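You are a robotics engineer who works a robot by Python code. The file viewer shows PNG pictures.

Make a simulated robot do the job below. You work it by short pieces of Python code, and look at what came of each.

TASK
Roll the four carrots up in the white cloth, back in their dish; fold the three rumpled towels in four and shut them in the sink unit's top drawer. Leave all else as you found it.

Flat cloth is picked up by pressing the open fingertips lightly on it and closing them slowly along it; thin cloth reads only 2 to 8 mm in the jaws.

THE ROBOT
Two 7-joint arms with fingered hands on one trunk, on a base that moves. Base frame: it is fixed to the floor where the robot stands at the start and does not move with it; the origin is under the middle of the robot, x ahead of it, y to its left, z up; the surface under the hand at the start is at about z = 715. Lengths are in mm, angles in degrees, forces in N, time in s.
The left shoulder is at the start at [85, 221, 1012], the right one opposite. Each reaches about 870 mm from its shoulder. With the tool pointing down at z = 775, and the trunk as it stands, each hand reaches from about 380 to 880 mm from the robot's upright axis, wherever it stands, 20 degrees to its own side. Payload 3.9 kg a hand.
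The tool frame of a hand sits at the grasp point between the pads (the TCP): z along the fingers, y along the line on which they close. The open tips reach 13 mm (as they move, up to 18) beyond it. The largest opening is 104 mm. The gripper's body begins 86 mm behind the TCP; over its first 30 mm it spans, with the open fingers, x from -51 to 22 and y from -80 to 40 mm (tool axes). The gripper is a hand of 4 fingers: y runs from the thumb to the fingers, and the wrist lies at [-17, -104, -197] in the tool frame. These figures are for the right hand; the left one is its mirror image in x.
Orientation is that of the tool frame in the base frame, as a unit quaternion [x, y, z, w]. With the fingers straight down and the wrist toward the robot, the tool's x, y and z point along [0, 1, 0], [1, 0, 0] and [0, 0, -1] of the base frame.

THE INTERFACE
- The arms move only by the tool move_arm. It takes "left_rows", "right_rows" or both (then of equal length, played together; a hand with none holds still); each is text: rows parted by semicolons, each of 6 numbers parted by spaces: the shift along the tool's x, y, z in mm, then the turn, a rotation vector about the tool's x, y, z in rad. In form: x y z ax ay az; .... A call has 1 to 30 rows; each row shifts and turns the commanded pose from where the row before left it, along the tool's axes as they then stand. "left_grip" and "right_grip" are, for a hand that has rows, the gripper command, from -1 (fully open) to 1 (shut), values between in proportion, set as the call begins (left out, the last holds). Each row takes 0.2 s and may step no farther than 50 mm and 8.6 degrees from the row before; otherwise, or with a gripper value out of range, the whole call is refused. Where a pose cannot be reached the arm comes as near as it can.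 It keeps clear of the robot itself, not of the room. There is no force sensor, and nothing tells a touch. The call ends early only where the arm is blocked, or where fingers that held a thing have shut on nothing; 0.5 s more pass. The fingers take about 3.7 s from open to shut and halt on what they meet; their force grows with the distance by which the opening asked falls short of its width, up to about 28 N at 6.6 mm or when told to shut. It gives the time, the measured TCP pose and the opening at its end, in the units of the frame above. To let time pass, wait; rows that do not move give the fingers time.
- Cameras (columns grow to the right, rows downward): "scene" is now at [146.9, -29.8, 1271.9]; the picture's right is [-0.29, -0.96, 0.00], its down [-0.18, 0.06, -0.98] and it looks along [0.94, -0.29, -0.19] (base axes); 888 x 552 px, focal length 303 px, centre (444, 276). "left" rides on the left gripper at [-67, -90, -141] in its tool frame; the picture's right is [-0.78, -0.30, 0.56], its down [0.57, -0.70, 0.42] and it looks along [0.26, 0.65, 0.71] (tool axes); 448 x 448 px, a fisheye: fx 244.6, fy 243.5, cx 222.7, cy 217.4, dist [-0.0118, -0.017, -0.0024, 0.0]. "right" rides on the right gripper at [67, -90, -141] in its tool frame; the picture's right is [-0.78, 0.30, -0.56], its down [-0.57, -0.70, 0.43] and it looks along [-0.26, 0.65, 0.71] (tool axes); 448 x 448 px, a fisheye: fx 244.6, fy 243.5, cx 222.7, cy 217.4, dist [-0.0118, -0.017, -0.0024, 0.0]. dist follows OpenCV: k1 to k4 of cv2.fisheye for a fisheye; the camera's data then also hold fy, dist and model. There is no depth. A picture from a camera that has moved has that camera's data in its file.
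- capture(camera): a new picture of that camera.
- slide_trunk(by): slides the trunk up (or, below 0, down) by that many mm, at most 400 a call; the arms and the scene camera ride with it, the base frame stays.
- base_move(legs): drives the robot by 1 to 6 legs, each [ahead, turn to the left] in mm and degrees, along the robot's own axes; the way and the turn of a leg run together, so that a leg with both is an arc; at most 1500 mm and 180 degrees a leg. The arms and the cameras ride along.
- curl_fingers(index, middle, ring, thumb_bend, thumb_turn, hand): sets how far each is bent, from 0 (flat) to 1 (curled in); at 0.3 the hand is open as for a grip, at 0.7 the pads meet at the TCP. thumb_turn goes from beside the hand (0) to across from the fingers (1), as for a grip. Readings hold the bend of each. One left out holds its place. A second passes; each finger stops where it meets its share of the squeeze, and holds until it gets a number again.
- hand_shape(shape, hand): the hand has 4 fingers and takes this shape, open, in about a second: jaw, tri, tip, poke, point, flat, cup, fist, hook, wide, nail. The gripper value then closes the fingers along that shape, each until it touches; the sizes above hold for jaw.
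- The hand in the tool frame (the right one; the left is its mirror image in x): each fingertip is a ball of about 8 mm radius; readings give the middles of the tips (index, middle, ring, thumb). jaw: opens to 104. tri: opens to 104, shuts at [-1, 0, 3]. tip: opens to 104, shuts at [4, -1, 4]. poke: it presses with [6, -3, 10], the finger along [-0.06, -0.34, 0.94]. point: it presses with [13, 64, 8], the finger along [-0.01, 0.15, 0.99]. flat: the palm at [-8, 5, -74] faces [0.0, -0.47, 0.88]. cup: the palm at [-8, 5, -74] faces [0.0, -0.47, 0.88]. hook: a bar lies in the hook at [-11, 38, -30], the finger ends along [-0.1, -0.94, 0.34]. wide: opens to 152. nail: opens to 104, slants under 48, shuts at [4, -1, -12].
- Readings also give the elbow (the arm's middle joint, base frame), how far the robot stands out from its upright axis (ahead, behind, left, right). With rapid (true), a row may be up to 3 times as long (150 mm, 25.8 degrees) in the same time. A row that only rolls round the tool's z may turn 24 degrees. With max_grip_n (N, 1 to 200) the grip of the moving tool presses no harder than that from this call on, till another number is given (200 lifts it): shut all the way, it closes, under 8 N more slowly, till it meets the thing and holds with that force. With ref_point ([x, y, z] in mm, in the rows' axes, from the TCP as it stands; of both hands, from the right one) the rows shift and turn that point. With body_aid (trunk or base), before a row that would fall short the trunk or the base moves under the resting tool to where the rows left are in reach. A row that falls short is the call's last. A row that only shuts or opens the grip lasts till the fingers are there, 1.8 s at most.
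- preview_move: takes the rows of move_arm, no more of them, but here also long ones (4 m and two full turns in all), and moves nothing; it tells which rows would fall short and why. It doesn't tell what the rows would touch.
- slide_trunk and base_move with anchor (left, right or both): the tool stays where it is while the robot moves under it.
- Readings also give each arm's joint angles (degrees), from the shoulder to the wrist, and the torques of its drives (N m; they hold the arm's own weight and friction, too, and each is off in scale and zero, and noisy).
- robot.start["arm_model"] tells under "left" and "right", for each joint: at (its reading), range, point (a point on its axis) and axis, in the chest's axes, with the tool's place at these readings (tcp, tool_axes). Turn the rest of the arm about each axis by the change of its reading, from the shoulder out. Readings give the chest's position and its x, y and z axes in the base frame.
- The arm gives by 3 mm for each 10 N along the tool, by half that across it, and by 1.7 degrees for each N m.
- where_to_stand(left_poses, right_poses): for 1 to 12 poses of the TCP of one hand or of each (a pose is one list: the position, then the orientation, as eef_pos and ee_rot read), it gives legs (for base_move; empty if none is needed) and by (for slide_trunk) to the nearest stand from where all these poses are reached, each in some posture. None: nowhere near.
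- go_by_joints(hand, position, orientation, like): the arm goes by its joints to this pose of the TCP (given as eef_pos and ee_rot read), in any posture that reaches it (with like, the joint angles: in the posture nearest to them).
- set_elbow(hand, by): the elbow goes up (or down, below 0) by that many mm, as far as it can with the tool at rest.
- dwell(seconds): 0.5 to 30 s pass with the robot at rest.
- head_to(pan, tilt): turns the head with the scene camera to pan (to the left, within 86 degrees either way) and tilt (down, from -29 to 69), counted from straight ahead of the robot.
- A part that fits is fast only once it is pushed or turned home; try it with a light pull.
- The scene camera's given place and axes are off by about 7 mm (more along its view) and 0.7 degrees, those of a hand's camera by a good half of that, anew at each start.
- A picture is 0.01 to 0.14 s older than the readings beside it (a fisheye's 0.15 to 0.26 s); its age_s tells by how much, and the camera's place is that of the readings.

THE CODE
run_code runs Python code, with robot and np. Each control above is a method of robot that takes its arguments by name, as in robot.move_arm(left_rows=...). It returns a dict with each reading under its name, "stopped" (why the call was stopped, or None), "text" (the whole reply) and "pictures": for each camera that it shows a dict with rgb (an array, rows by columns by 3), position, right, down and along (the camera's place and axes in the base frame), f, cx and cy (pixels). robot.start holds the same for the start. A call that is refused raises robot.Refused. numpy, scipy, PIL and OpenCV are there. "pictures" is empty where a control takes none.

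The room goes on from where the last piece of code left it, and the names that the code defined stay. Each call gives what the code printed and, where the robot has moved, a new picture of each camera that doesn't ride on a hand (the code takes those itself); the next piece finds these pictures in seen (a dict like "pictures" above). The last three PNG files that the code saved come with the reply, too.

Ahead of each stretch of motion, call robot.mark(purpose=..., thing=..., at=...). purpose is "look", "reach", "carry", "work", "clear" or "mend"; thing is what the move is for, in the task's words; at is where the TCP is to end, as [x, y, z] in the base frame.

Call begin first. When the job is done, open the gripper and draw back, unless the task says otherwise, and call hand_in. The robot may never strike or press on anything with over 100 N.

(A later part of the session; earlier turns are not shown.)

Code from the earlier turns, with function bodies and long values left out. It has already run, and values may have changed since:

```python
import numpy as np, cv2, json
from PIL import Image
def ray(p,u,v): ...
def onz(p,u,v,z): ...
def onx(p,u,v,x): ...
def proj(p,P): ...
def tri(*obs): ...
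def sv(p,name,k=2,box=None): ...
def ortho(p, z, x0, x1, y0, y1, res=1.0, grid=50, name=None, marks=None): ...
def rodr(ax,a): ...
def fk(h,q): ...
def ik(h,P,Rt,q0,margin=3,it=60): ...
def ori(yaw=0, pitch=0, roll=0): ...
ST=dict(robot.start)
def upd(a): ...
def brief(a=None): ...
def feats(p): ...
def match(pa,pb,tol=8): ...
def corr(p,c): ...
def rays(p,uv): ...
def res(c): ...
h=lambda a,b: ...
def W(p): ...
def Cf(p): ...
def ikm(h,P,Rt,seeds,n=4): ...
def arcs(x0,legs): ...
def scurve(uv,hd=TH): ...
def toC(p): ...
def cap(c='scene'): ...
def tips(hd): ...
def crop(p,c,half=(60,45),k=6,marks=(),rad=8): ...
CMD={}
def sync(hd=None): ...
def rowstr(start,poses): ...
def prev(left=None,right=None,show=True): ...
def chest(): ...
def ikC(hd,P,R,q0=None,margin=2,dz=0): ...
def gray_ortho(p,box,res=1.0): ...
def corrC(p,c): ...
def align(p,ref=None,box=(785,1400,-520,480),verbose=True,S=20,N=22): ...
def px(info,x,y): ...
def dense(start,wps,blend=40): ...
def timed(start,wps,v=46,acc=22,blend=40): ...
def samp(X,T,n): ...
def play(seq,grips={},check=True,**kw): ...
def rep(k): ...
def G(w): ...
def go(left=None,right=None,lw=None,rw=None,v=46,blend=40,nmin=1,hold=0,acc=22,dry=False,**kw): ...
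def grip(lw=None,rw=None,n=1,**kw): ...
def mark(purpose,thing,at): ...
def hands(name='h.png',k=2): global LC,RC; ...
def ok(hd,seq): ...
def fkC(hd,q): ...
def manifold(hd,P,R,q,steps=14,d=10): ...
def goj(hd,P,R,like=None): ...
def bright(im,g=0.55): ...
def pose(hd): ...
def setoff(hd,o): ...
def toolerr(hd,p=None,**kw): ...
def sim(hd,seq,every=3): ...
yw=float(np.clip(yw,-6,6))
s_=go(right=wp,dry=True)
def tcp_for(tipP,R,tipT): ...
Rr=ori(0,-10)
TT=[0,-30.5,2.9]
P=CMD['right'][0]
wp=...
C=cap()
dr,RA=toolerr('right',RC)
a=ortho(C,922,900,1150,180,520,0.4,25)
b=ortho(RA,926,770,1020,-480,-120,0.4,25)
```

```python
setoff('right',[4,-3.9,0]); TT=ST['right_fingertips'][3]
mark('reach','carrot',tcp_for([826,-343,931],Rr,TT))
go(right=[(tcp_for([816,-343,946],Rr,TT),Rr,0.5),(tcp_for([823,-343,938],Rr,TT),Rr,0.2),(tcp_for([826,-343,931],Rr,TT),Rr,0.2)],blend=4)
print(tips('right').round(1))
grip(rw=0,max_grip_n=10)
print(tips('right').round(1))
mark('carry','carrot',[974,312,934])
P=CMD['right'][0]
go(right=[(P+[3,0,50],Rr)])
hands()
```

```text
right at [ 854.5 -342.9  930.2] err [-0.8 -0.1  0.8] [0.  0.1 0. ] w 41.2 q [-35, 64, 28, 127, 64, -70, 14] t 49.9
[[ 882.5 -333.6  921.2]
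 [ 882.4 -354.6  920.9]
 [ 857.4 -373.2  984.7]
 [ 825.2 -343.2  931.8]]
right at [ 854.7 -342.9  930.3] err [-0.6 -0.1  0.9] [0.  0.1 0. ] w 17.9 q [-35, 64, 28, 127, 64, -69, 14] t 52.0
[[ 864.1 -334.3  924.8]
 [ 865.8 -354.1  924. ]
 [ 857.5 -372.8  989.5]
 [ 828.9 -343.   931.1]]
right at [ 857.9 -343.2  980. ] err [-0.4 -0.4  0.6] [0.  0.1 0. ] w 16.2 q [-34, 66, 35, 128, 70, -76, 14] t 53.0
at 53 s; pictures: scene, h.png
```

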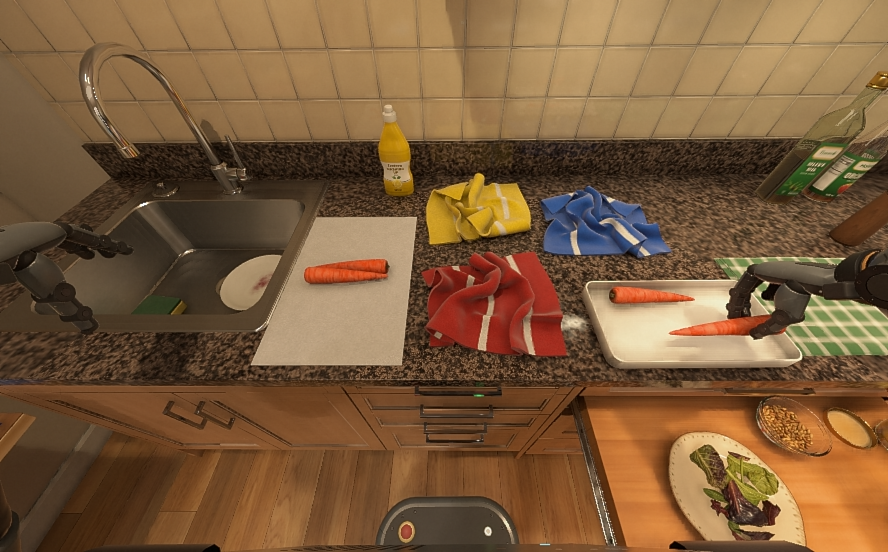

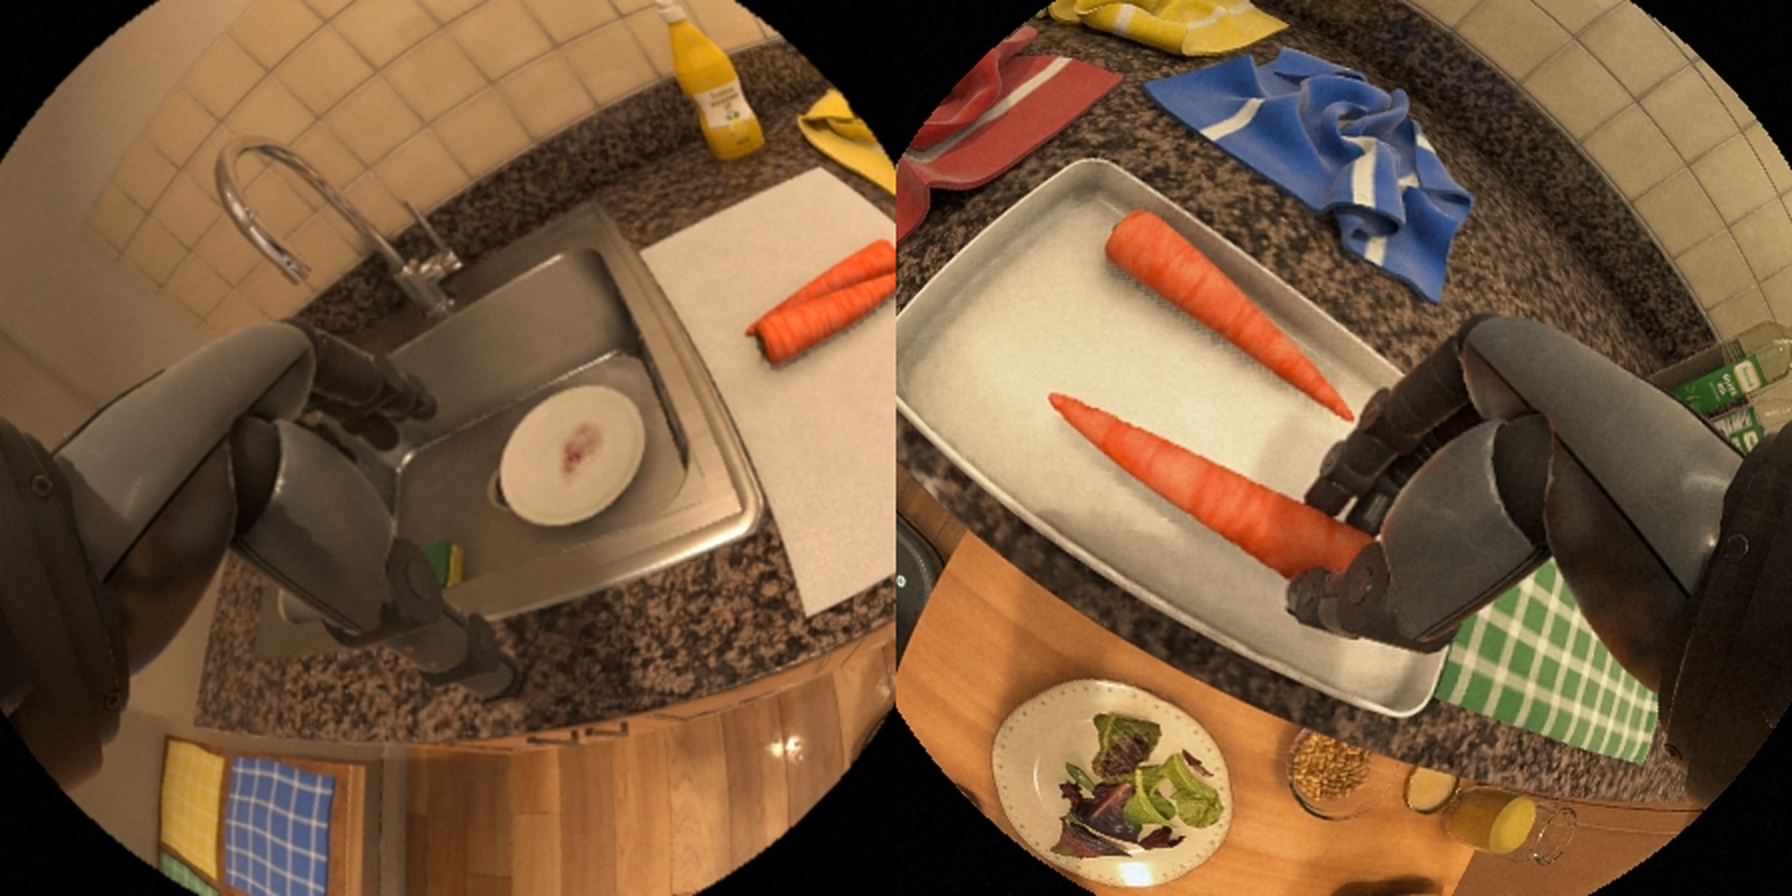

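```python
C=cap(); dr,RA=toolerr('right',RC)
X,e=tri((C,669,333.3),(RA,*h(1053-896,399))); P,R=pose('right'); tipT=R.T@(X-P); print(X,e,tipT.round(1), ST['right_fingertips'])
X2,e=tri((C,735,326.5),(RA,*h(1280-896,532))); print(X2,e,(R.T@(X2-P)).round(1))
mid=(np.array(ST['right_fingertips'][3])+(np.array(ST['right_fingertips'][0])+ST['right_fingertips'][1])/2)/2+[0,0,5]
print(mid)
Rp=ori(0,25); d=Rp@(tipT-mid); yw=np.degrees(np.arctan2(d[0],d[1])); print(d,yw)
Rp=ori(float(np.clip(yw,-8,8)),25); print(Rp@(tipT-mid))
setoff('right',[3,2.8,2])
Pp=tcp_for([975,310,930],Rp,mid)
go(right=[([880,-310,1005],Rr),([950,-130,1015],ori(0,5)),([975,200,1015],ori(0,20)),(Pp+[0,0,50],Rp),(Pp+[0,0,18],Rp)])
hands()
```

```text
n 168 med 0.07 c [-0.19 -1.22 -0.37  1.44 -2.37 -5.41]
right camera says TCP shift [ 4.3 -3.3 -3.8] OFF [ 4.  -3.9  0. ]
[ 843.5 -228.4  957.2] [0.6, 0.6] [114.8 -10.   25. ] [[8.6, 10.2, 3.8], [-11.2, 12.0, 4.3], [-30.1, -4.9, -63.6], [-0.1, -25.6, 3.7]]
[ 844.4 -321.9  977.2] [0.4, 0.4] [ 21.3 -12.7   5.1]
[-0.7   -7.25   8.875]
[  4.25955899 115.53253124 -15.75926533] 2.111476805903785
[-9.25133916e-16  1.15611027e+02 -1.57592653e+01]
right at [978.2 311.1 959.3] err [0.4 0.3 0.2] [0.4 0.2 0.1] w 16.2 q [55, 9, -77, 97, -8, -94, 90] t 57.1
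at 57 s; pictures: scene, h.png
```

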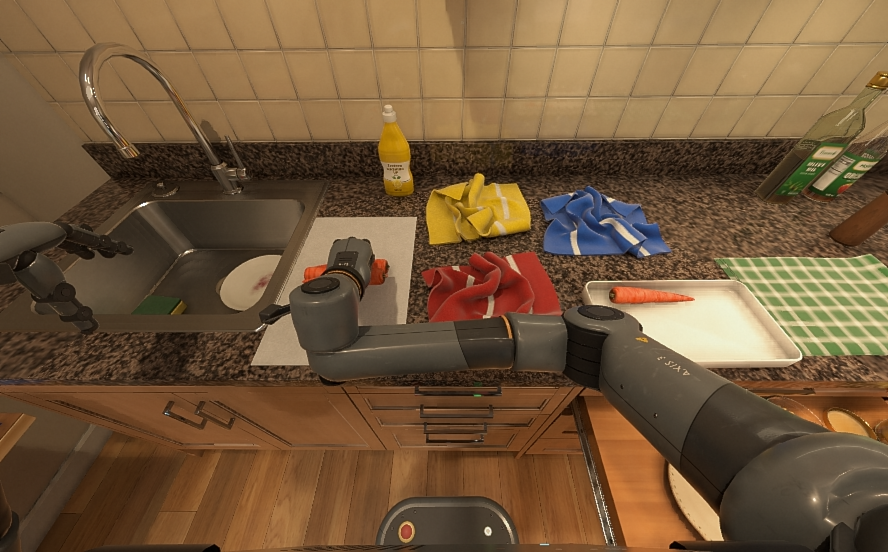

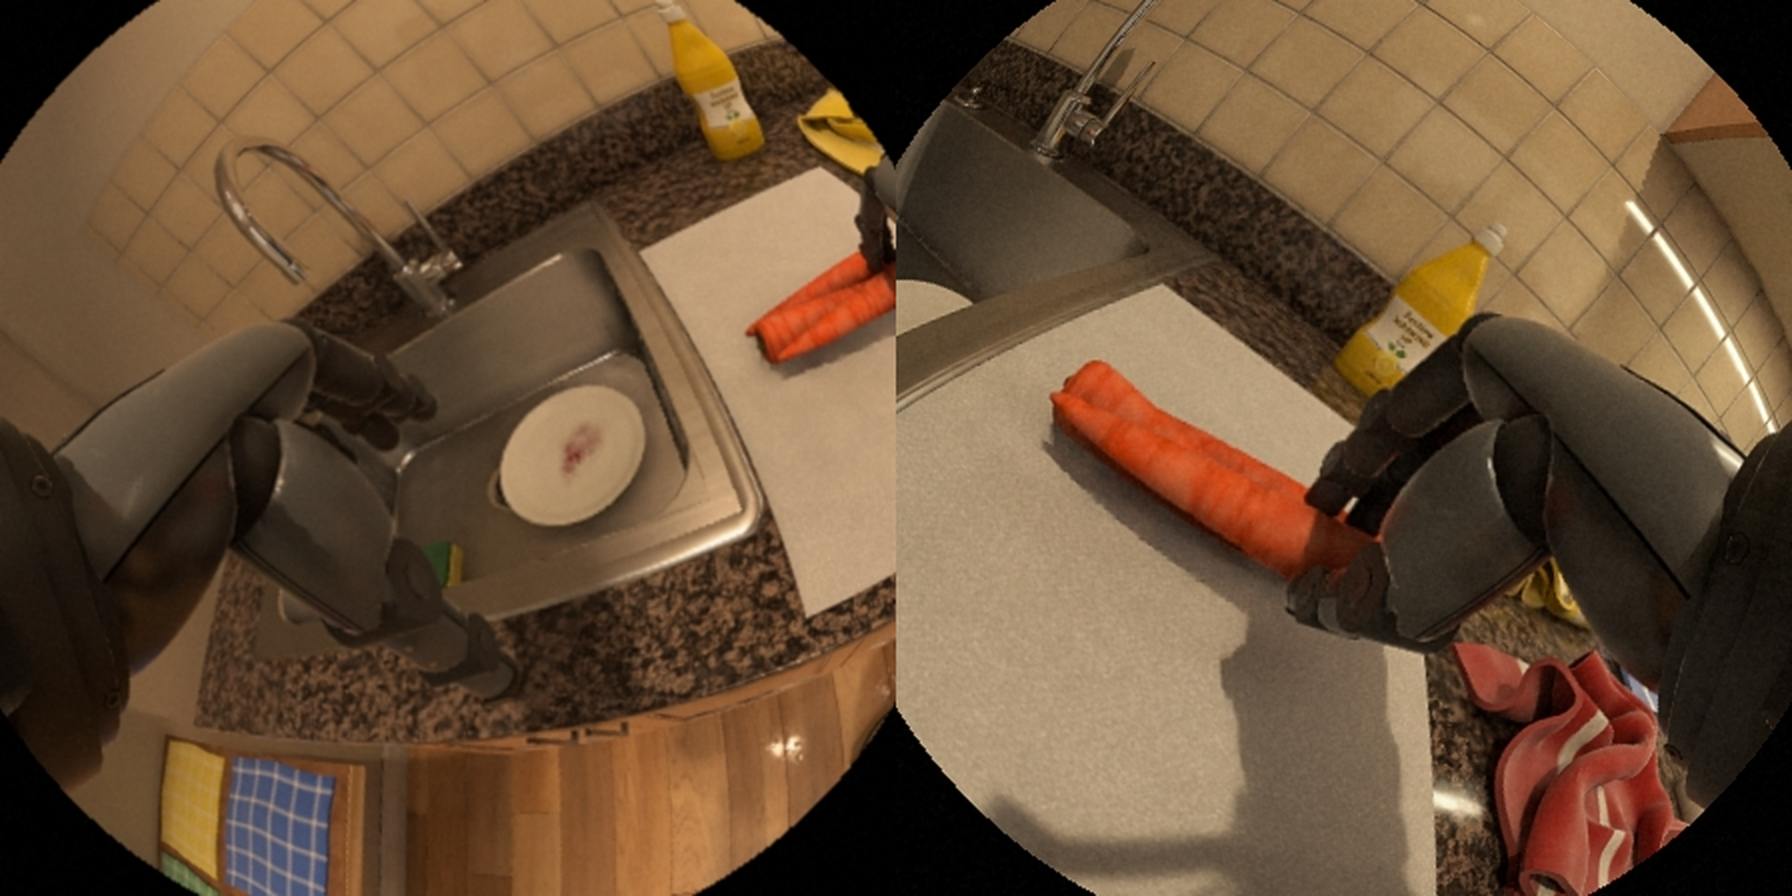

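```python
go(right=[(Pp+[-1,0,-2],Rp,0.5)])
mark('clear','carrot',Pp+[-8,0,55])
grip(rw=38)
setoff('right',[4.8,-3.5,0.8])
Rr=ori(0,10); TT=[0,28,3.6]
mark('reach','carrot',tcp_for([965,-237,965],Rr,TT))
P=CMD['right'][0]
wp=[(P+[-8,0,55],ori(0,22)),([980,170,1015],ori(0,12)),([965,-120,1010],Rr),(tcp_for([965,-237,995],Rr,TT),Rr),(tcp_for([965,-237,962],Rr,TT),Rr)]
go(right=wp,rw=42)
hands(); C=cap()
dr,RA=toolerr('right',RC)
a=ortho(C,922,900,1150,180,520,0.4,25); b=ortho(RA,926,770,1020,-480,-120,0.4,25); Image.fromarray(np.hstack([a,b])).save('o.png')
```

```text
right at [977.1 311.1 939.1] err [ 0.3  0.3 -0. ] [-0.2  0.2  0. ] w 16.2 q [54, 9, -79, 95, -9, -92, 91] t 57.9
right at [977.2 311.3 939.8] err [0.4 0.5 0.7] [-0.1  0.1  0. ] w 36.7 q [54, 9, -79, 95, -9, -92, 91] t 59.3
right at [ 936.2 -237.   961.7] err [-0.6 -0.   1. ] [0.1 0.1 0.1] w 39.9 q [-25, 61, 11, 136, 38, -57, 34] t 63.0
n 79 med 0.12 c [-0.03 -1.12 -0.26  3.28 -2.76 -0.58]
right camera says TCP shift [ 5.4 -3.3  1.7] OFF [ 4.8 -3.5  0.8]
at 63 s; pictures: scene, h.png, o.png
```

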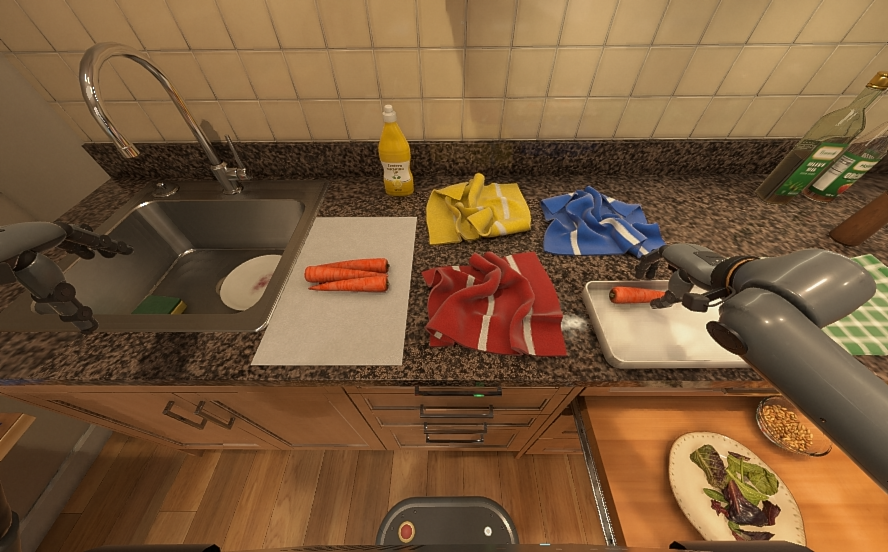

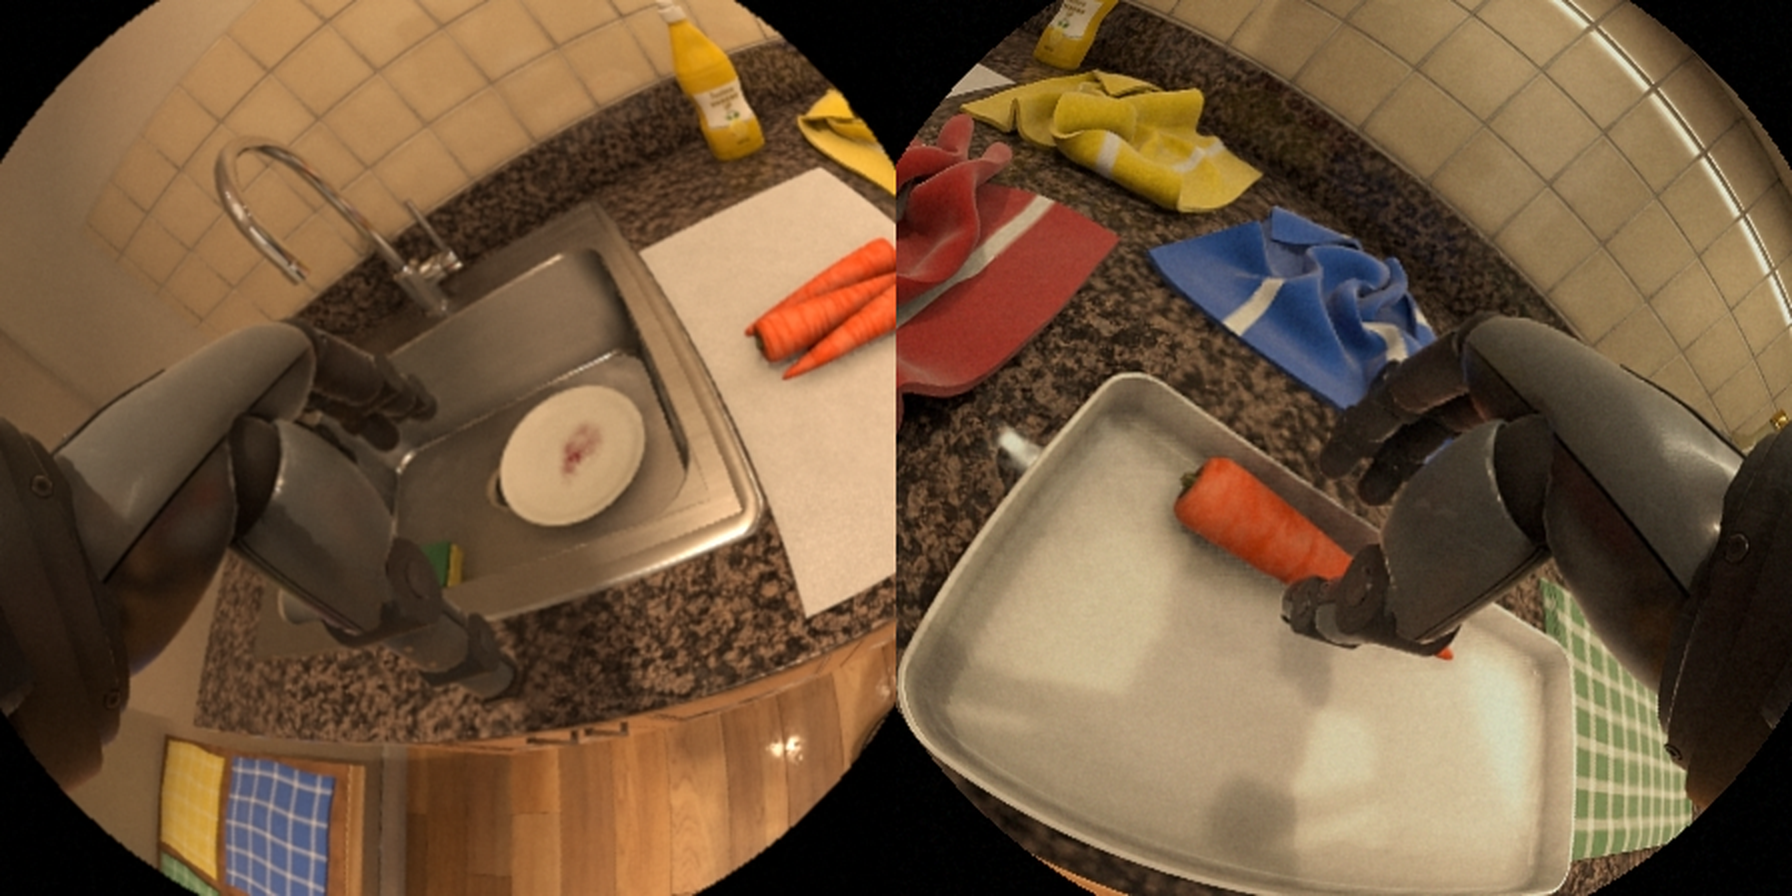

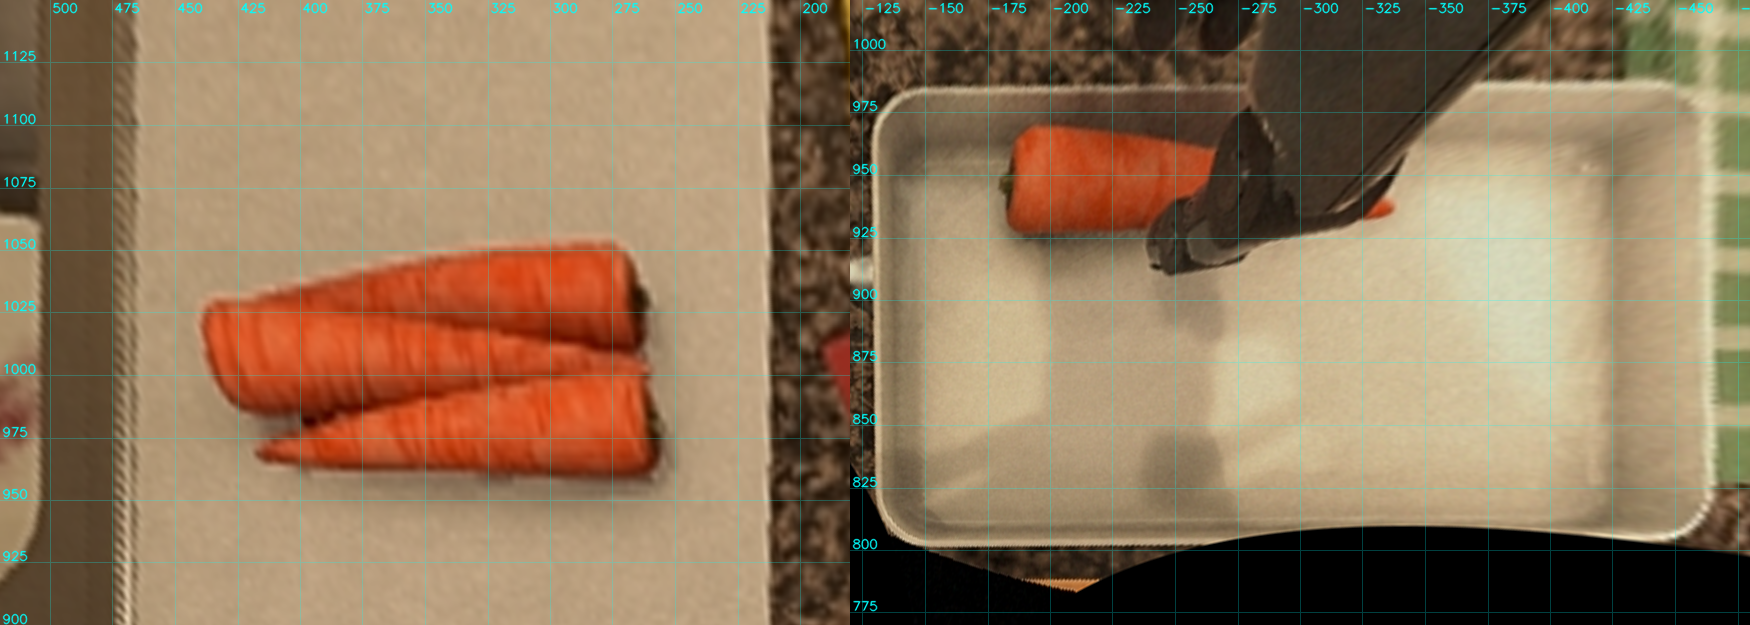

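```python
setoff('right',[5.4,-3.3,1.5]); f_=np.array(ST['right_fingertips']); TT=(f_[0]+f_[1])/2
mark('reach','carrot',tcp_for([955,-237,929],Rr,TT))
go(right=[(tcp_for([964,-237,945],Rr,TT),Rr,0.5),(tcp_for([957,-237,937],Rr,TT),Rr,0.2),(tcp_for([954,-237,929.5],Rr,TT),Rr,0.2)],blend=4)
print(tips('right').round(1))
grip(rw=0,max_grip_n=10)
print(tips('right').round(1))
mark('carry','carrot',[984,372,946])
P=CMD['right'][0]
f_=np.array(ST['right_fingertips']); mid=(f_[3]+(f_[0]+f_[1])/2)/2+[0,0,2]
Rp=ori(9,20); Pp=tcp_for([984,372,942],Rp,mid)
setoff('right',[3,2.8,2]); P=CMD['right'][0]
go(right=[(P+[0,0,50],Rr),([960,-120,1015],Rr),([980,200,1020],ori(4,20)),(Pp+[0,0,55],Rp),(Pp+[0,0,25],Rp)])
hands()
```

```text
right at [ 926.6 -235.6  936.7] err [2.2 0.9 7.5] [-0.1 -1.   0.1] w 44.5 q [-28, 58, 9, 136, 32, -53, 34] t 64.3
[[ 958.4 -225.7  939.8]
 [ 957.8 -247.4  938.6]
 [ 909.3 -265.2  988.3]
 [ 897.7 -235.6  927.7]]
right at [ 924.7 -236.1  929.6] err [0.3 0.4 0.4] [0.1 0.1 0.1] w 26.2 q [-28, 58, 8, 136, 32, -53, 34] t 67.2
[[ 956.4 -226.3  931.4]
 [ 955.1 -246.5  931.9]
 [ 908.2 -266.2  986.3]
 [ 918.2 -236.3  926.6]]
right at [972.3 371.2 967.3] err [0.9 0.9 0.1] [ 0.1 -0.  -0.2] w 25.3 q [58, 0, -74, 89, -2, -89, 84] t 71.1
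at 71 s; pictures: scene, h.png
```

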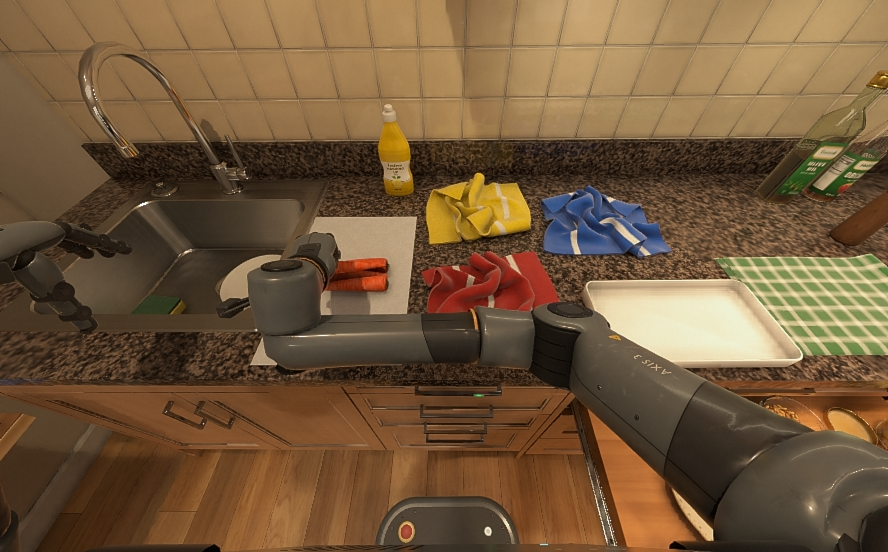

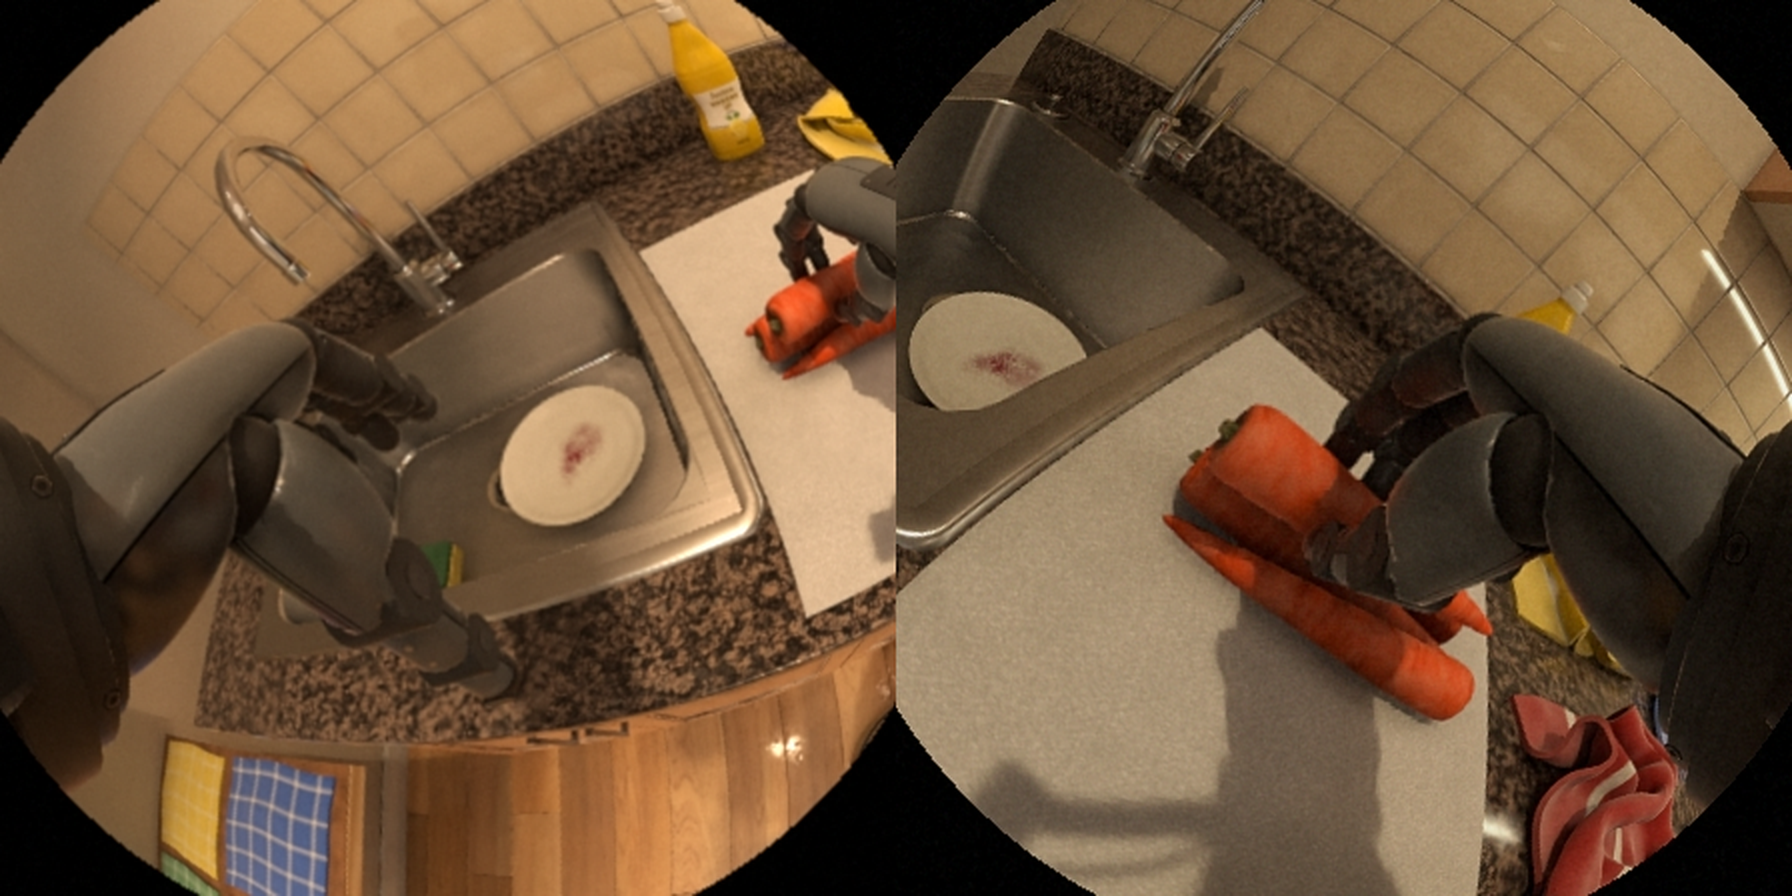

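```python
dr,RA=toolerr('right',RC)
LA,cl=align(LC,box=(785,1400,150,900)); 
Xs,e=tri((LA,*h(776,322)),(RA,*h(1227-896,428))); print('stem',Xs,e)
P,R=pose('right'); print('mid',P+R@mid)
print([onz(RA,*h(1490-896,631),z).round(1) for z in (945,950,955,960,965)])
print('c2 stem',tri((LA,*h(760,344)),(RA,*h(1194-896,456))),'c3 tip',tri((LA,*h(787,376)),(RA,*h(1168-896,519))))
```

```text
n 50 med 0.07 c [ 0.27 -0.85 -0.    2.08  0.42  0.79]
right camera says TCP shift [3.6 0.9 2.7] OFF [3.  2.8 2. ]
n 143 med 0.05 c [ 0.13  0.41 -0.08 -7.67 -2.88 -4.3 ]
stem [970.1 424.3 973.5] [0.8, 0.8]
mid [984.93404265 372.85572635 967.12147758]
[array([1014.4,  256.1,  945. ]), array([1006.9,  262.5,  950. ]), array([999.4, 268.9, 955. ]), array([991.8, 275.3, 960. ]), array([984.3, 281.7, 965. ])]
c2 stem (array([998.1, 431.1, 930.9]), [0.1, 0.1]) c3 tip (array([973.2, 422.2, 915. ]), [0.0, 0.0])
at 71 s; pictures: none, as the robot has not moved
```

```python
Rp=ori(8,20,-4); Pp=tcp_for([986,372,941],Rp,mid)
go(right=[(Pp,Rp,0.4)])
mark('clear','carrot',[950,270,1000])
grip(rw=46)
P=CMD['right'][0]
go(right=[(P+[-10,0,55],Rp),([930,245,1010],ori(0,10))])
hands(); C=cap()
dr,RA=toolerr('right',RC)
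a=ortho(C,922,900,1150,180,520,0.4,25); b=ortho(RA,922,900,1150,180,520,0.4,25); Image.fromarray(np.hstack([a,b])).save('o.png')
```

```text
right at [972.8 371.5 942. ] err [-0.4  0.6  0.8] [0.2 0.1 0. ] w 25.3 q [60, -2, -78, 84, -1, -90, 86] t 72.0
right at [973.6 371.3 941.7] err [0.4 0.5 0.5] [0.2 0.1 0. ] w 50.7 q [60, -1, -77, 84, -1, -90, 86] t 73.5
right at [ 929.7  245.2 1010.3] err [-0.3  0.2  0.3] [-0.   0.3 -0. ] w 46.8 q [53, 15, -66, 117, 9, -110, 83] t 75.2
n 152 med 0.07 c [ 0.46 -1.28  0.18  0.75 -0.48 -0.9 ]
right camera says TCP shift [3.7 0.9 1.1] OFF [3.  2.8 2. ]
at 75 s; pictures: scene, h.png, o.png
```

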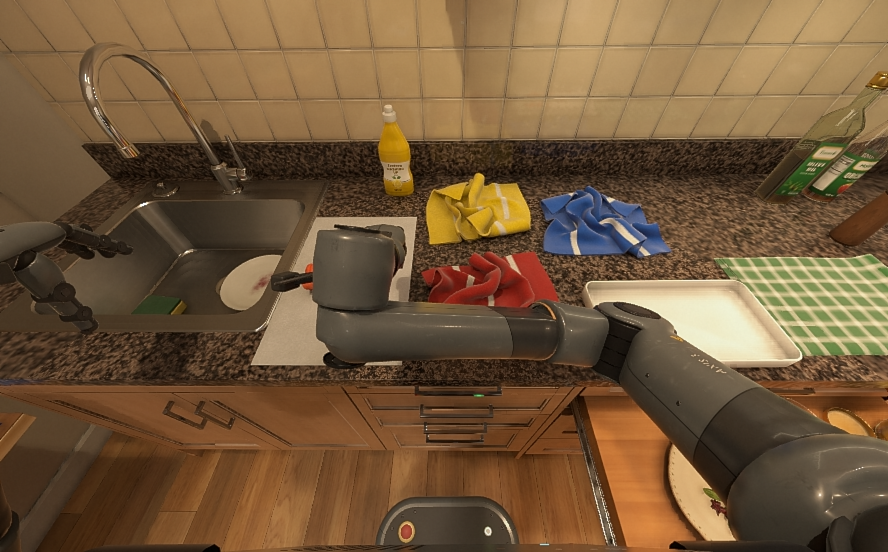

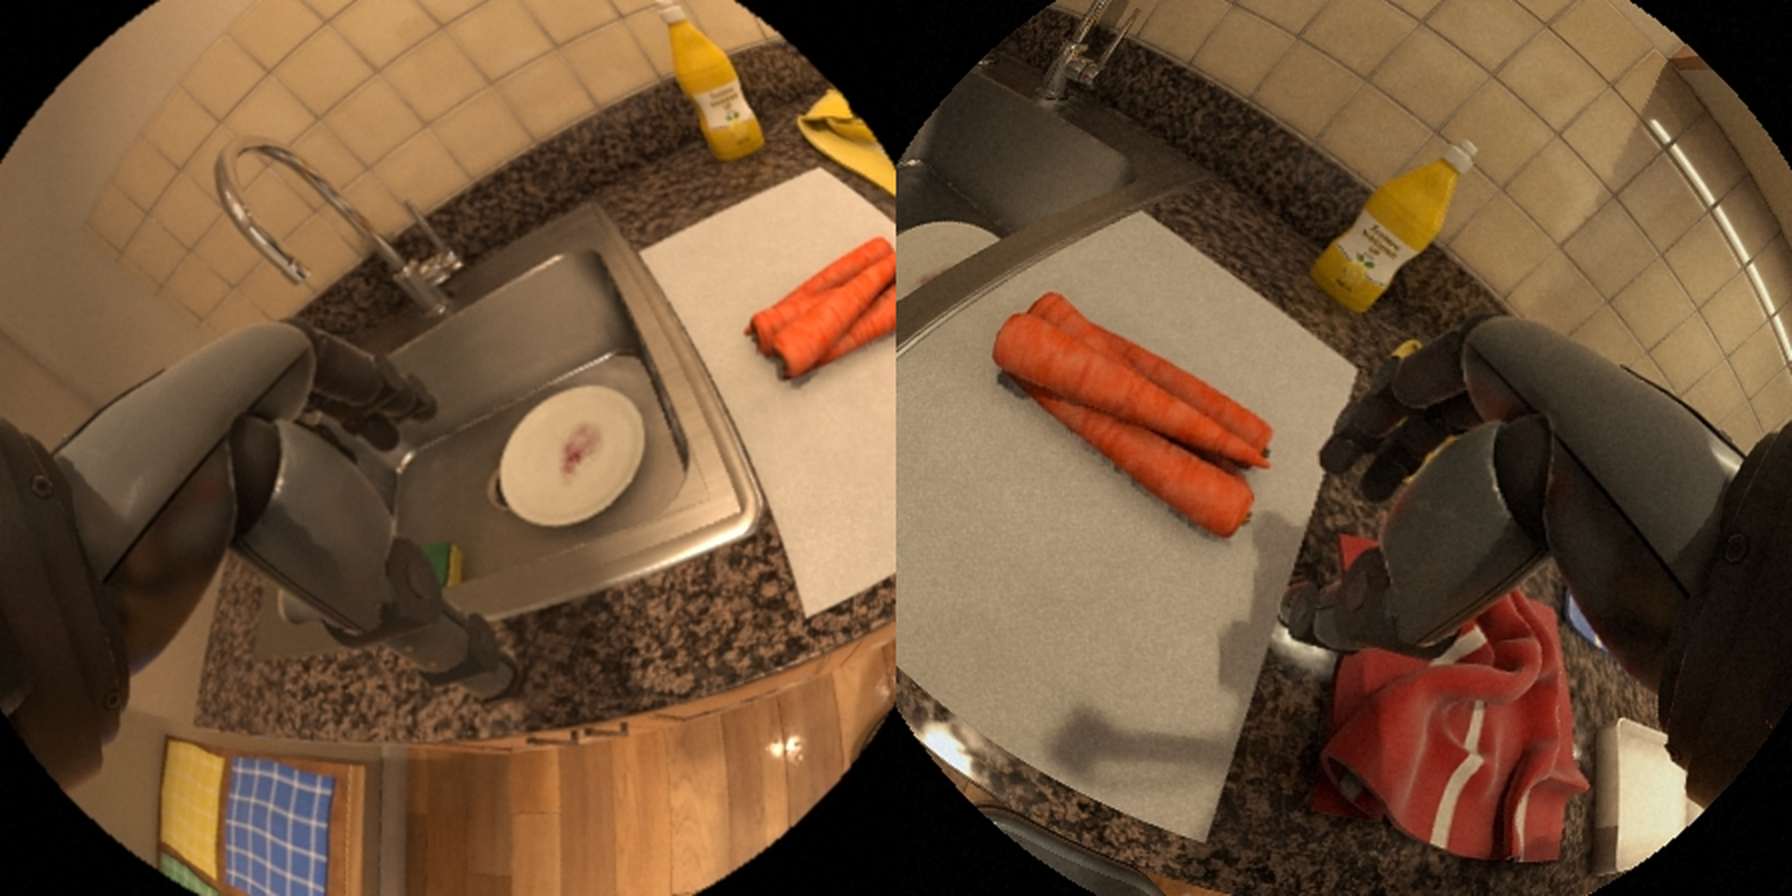

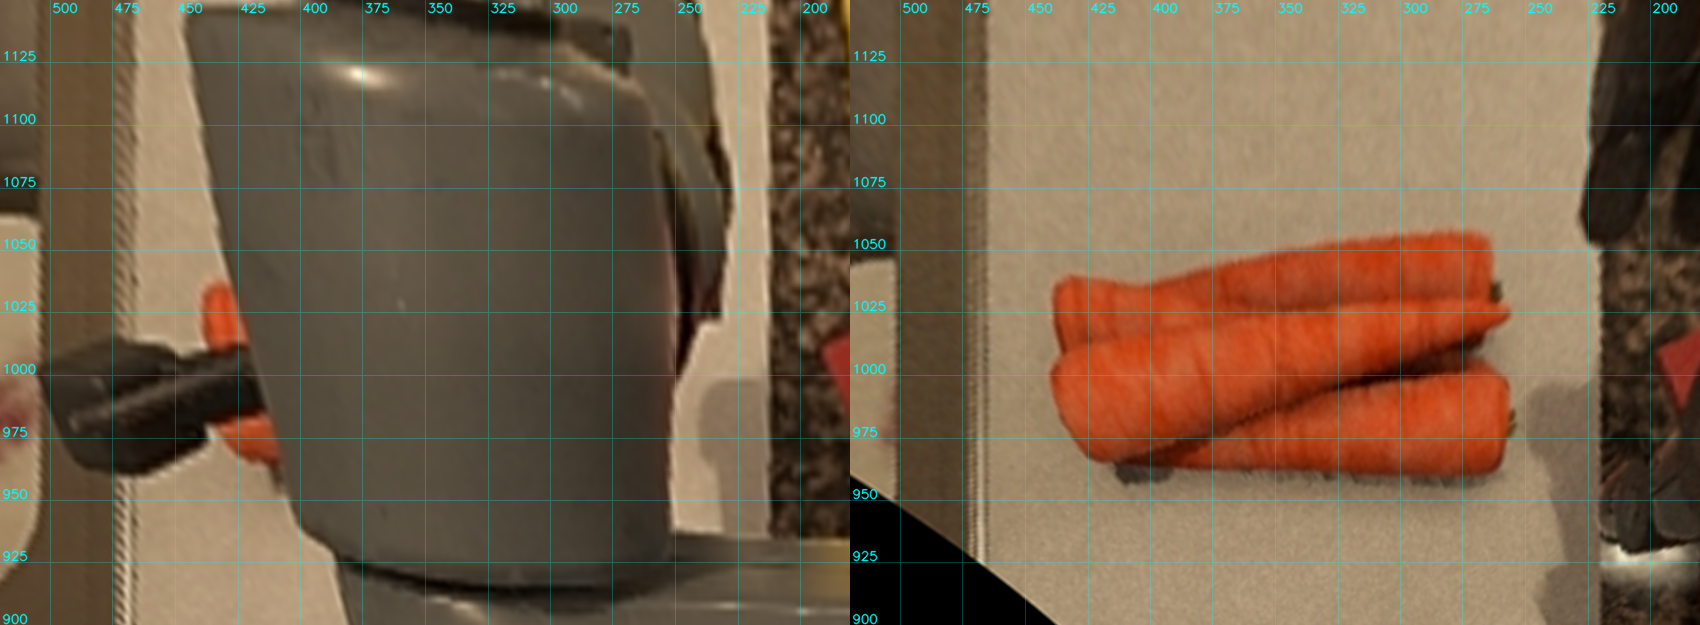

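```python
def ok2(left=None,right=None):
    t=prev(left,right,show=False); return 'OK' if 'every row is in reach' in t else [l[:170] for l in t.split('\n') if 'short' in l]
for yw in (0,10,20):
  for pe in (-20,-30,-45):
    Rr=[([860,243,960],ori(yw)),([828,243,921],ori(yw)),([850,243,970],ori(yw)),([930,243,1020],ori(yw,-10)),([1020,243,1000],ori(yw,pe)),([1065,243,940],ori(yw,pe))]
    Ll=[([p[0],447,p[2]],ori(-yw,pp)) for (p,R),pp in zip(Rr,(0,0,0,-10,pe,pe))]
    print(yw,pe,ok2(Ll,Rr))
```

```text
0 -20 ['left hand would fall short: row 1, 2, 3 (row 1: joint 4, 6 at its end (1 is at the shoulder); short by 160.0 mm and 15.0 degrees; another posture of the arm reaches the l']
0 -30 ['left hand would fall short: row 1, 2, 3 (row 1: joint 4, 6 at its end (1 is at the shoulder); short by 160.0 mm and 15.0 degrees; another posture of the arm reaches the l']
0 -45 ['left hand would fall short: row 1, 2, 3 (row 1: joint 4, 6 at its end (1 is at the shoulder); short by 160.0 mm and 15.0 degrees; another posture of the arm reaches the l', 'right hand would fall short: row 6 (row 6: the arm is stretched; short by 22.0 mm and 0.0 degrees; no clear posture reaches the last pose from here; it does with the base']
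10 -20 ['left hand would fall short: row 1, 2, 3 (row 1: joint 4, 6 at its end (1 is at the shoulder); short by 148.0 mm and 20.0 degrees; another posture of the arm reaches the l']
10 -30 ['left hand would fall short: row 1, 2, 3 (row 1: joint 4, 6 at its end (1 is at the shoulder); short by 148.0 mm and 20.0 degrees; another posture of the arm reaches the l']
10 -45 ['left hand would fall short: row 1, 2, 3 (row 1: joint 4, 6 at its end (1 is at the shoulder); short by 148.0 mm and 20.0 degrees; another posture of the arm reaches the l', 'right hand would fall short: row 6 (row 6: the arm is stretched; short by 35.0 mm and 0.0 degrees; no clear posture reaches the last pose from here; it does with the base']
20 -20 ['left hand would fall short: row 1, 2, 3 (row 1: joint 4, 6 at its end (1 is at the shoulder); short by 138.0 mm and 26.0 degrees; another posture of the arm reaches the l']
20 -30 ['left hand would fall short: row 1, 2, 3 (row 1: joint 4, 6 at its end (1 is at the shoulder); short by 138.0 mm and 26.0 degrees; another posture of the arm reaches the l']
20 -45 ['left hand would fall short: row 1, 2, 3 (row 1: joint 4, 6 at its end (1 is at the shoulder); short by 138.0 mm and 26.0 degrees; another posture of the arm reaches the l', 'right hand would fall short: row 6 (row 6: the arm is stretched; short by 44.0 mm and 0.0 degrees; no clear posture reaches the last pose from here; it does with the base']
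at 75 s; pictures: scene
```

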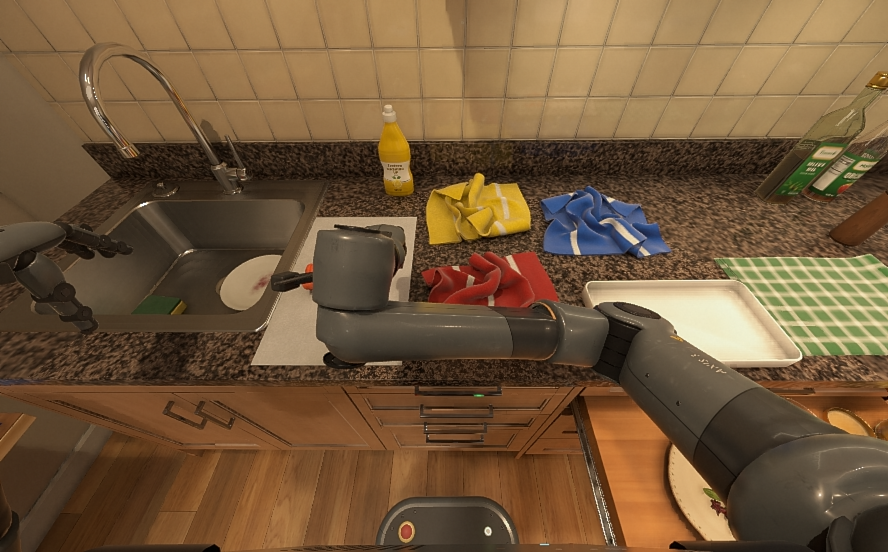

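```python
def xrange_(hd,y,dz,yaw,pitch=0,seed=[40,60,-40,120,45,-85,60]):
    R=ori(yaw,pitch); res=[]
    q0_,e=ik(hd,np.array([560,y,dz]),R,seed,margin=1)
    if e>1: return '   none   '
    for sg in(-1,1):
        q=q0_; x=560
        while 150<x<950:
            q2,e=ik(hd,np.array([x+sg*15,y,dz]),R,q,margin=1,it=25)
            if e>1: break
            q=q2; x+=sg*15
        res.append(x)
    return '%4d..%4d'%tuple(res)
for yaw in (0,20,45,90):
    print('yaw',yaw,' y=',(200,100,0,-100,-220,-320,-450))
    for dz in(-130,-200,-280,-350,-420,-490):
        print(dz,*[xrange_('right',y,dz,yaw) for y in (200,100,0,-100,-220,-320,-450)])
```

```text
yaw 0  y= (200, 100, 0, -100, -220, -320, -450)
-130  140.. 695  275.. 755  425.. 800  470.. 815  470.. 830  455.. 815  350.. 785
-200  140.. 695  260.. 755  410.. 800  440.. 830  425.. 830  440.. 815  350.. 785
-280  140.. 680  140.. 740  140.. 785  350.. 815  410.. 830  410.. 815  320.. 770
-350  140.. 665  140.. 725  140.. 770  275.. 800  365.. 815  335.. 800  245.. 755
-420  140.. 635  140.. 695  140.. 755  140.. 770  140.. 785  260.. 770  140.. 725
-490  140.. 575  140.. 665  140.. 710  140.. 740  140.. 755  140.. 740  215.. 695
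yaw 20  y= (200, 100, 0, -100, -220, -320, -450)
-130  140.. 710  320.. 755  425.. 800  455.. 815  470.. 815  425.. 800  275.. 755
-200  140.. 710  305.. 755  290.. 800  395.. 815  455.. 815  425.. 800  290.. 755
-280  140.. 695  200.. 755  260.. 785  380.. 815  410.. 815  395.. 800  275.. 740
-350  140.. 680  140.. 740  140.. 770  320.. 800  395.. 800  335.. 785  140.. 725
-420  140.. 650  140.. 710  140.. 755  140.. 770  140.. 770  245.. 755  140.. 710
-490  140.. 605  140.. 665  140.. 710  140.. 740  140.. 740  200.. 725  140.. 665
yaw 45  y= (200, 100, 0, -100, -220, -320, -450)
-130  140.. 695  320.. 740  410.. 770  440.. 785  410.. 785  365.. 755  140.. 710
-200  140.. 695  140.. 740  335.. 770  425.. 785  425.. 785  365.. 755  140.. 710
-280  140.. 695  140.. 740  305.. 770  380.. 785  425.. 770  335.. 755  140.. 695
-350  140.. 665  140.. 725  245.. 755  335.. 770  380.. 755  365.. 740  140.. 680
-420  140.. 635  140.. 695  140.. 725  140.. 740  140.. 740  275.. 710  140.. 650
-490  140.. 605  140.. 665  140.. 695  140.. 710  140.. 710  170.. 680  170.. 620
yaw 90  y= (200, 100, 0, -100, -220, -320, -450)
-130  140.. 635  275.. 680  350.. 695  380.. 710  320.. 695  245.. 680  140.. 620
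-200  140.. 635  260.. 680  350.. 695  380.. 710  320.. 695  260.. 680  140.. 620
-280  140.. 620  140.. 665  305.. 695  350.. 710  305.. 695  245.. 665  140.. 605
-350  140.. 605  140.. 650  200.. 680  290.. 695  305.. 680  185.. 650  140.. 590
-420  140.. 575  140.. 620  140.. 650  185.. 665  230.. 650  140.. 635  140.. 560
-490    none     140.. 590  140.. 620  140.. 635  140.. 620  140.. 590    none
at 75 s; pictures: none, as the robot has not moved
```

```python
def sh(seq,dz=0,du=0): return [(np.array(p,float)+[du,0,-dz],R) for p,R in seq]
for dz in (60,90,120):
  for yw in (0,12):
    pe=-30
    Rr=[([860,243,960],ori(yw)),([828,243,921],ori(yw)),([850,243,970],ori(yw)),([930,243,1020],ori(yw,-10)),([1020,243,1000],ori(yw,pe)),([1065,243,940],ori(yw,pe))]
    Ll=[([p[0],447,p[2]],ori(-yw,pp)) for (p,R),pp in zip(Rr,(0,0,0,-10,pe,pe))]
    Ll=[([900,560,990],ori(0,0))]+Ll; Rr=[([900,243,990],ori(yw,0))]+Rr
    print(dz,yw,ok2(sh(Ll,dz),sh(Rr,dz)))
```

```text
60 0 OK
60 12 OK
90 0 OK
90 12 OK
120 0 OK
120 12 OK
at 75 s; pictures: scene
```

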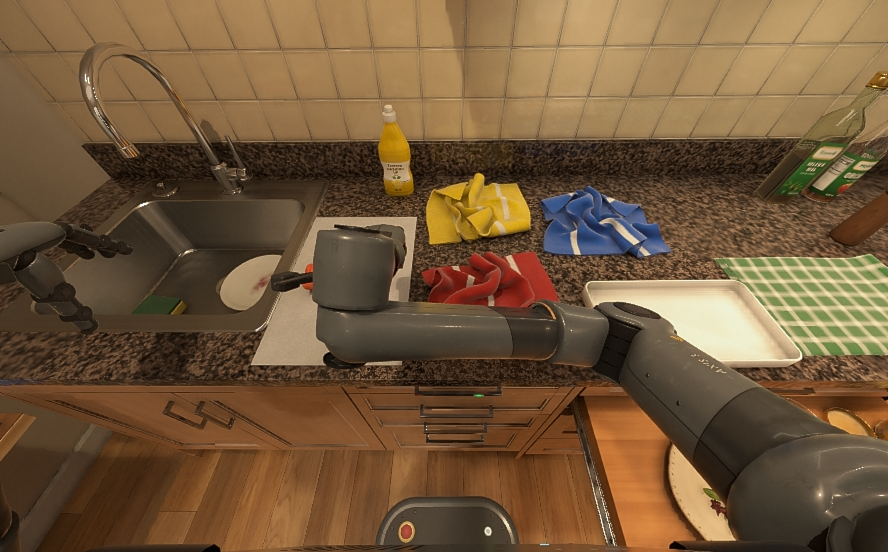

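```python
def trunk(by,**kw):
    r_=upd(robot.slide_trunk(by=by,**kw)); print(r_['stopped'],ST['chest position']); sync()
mark('reach','white cloth, near edge',[826,243,921])
trunk(90)
upd(robot.hand_shape(shape='tri',hand='left'))
setoff('left',[-7,-3,-4.5]); setoff('right',[3.7,1,1.2])
YW=8
go(left=[([890,570,1010],ori(0,0)),([826,447,950],ori(-YW))],right=[([880,243,1000],ori(YW)),([826,243,950],ori(YW))],lw=30,rw=30,hold=2)
print(Cf(ST['left_elbow']),Cf(ST['right_elbow']))
hands(); C=cap()
dr,RA=toolerr('right',RC); dl,LA=toolerr('left',LC,box=(785,1400,-100,900))
```

```text
None [466.3, 93.1, 1294.9]
left at [826.7 446.5 951.5] err [ 0.7 -0.5  1.5] [-0.  -0.3 -0.1] w 29.5 q [-30, 24, 2, 143, 24, -73, 3] t 80.2
right at [826.  242.9 950.8] err [-0.  -0.1  0.8] [-0.1 -0.1 -0.1] w 31.1 q [38, 19, -82, 120, 2, -100, 88] t 80.2
[ 394.56489135  471.08615614 1055.8       ] [ 722.61933776 -130.34006559 1077.8       ]
n 24 med 0.23 c [ 1.23  1.09  0.4   5.25 -0.15  8.55]
right camera says TCP shift [2.9 3.6 5.5] OFF [3.7 1.  1.2]
n 131 med 0.05 c [ 0.1   0.53  0.07 -8.94 -0.27 -2.11]
left camera says TCP shift [-10.3   0.1  -2.9] OFF [-7.  -3.  -4.5]
at 80 s; pictures: scene, h.png
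```

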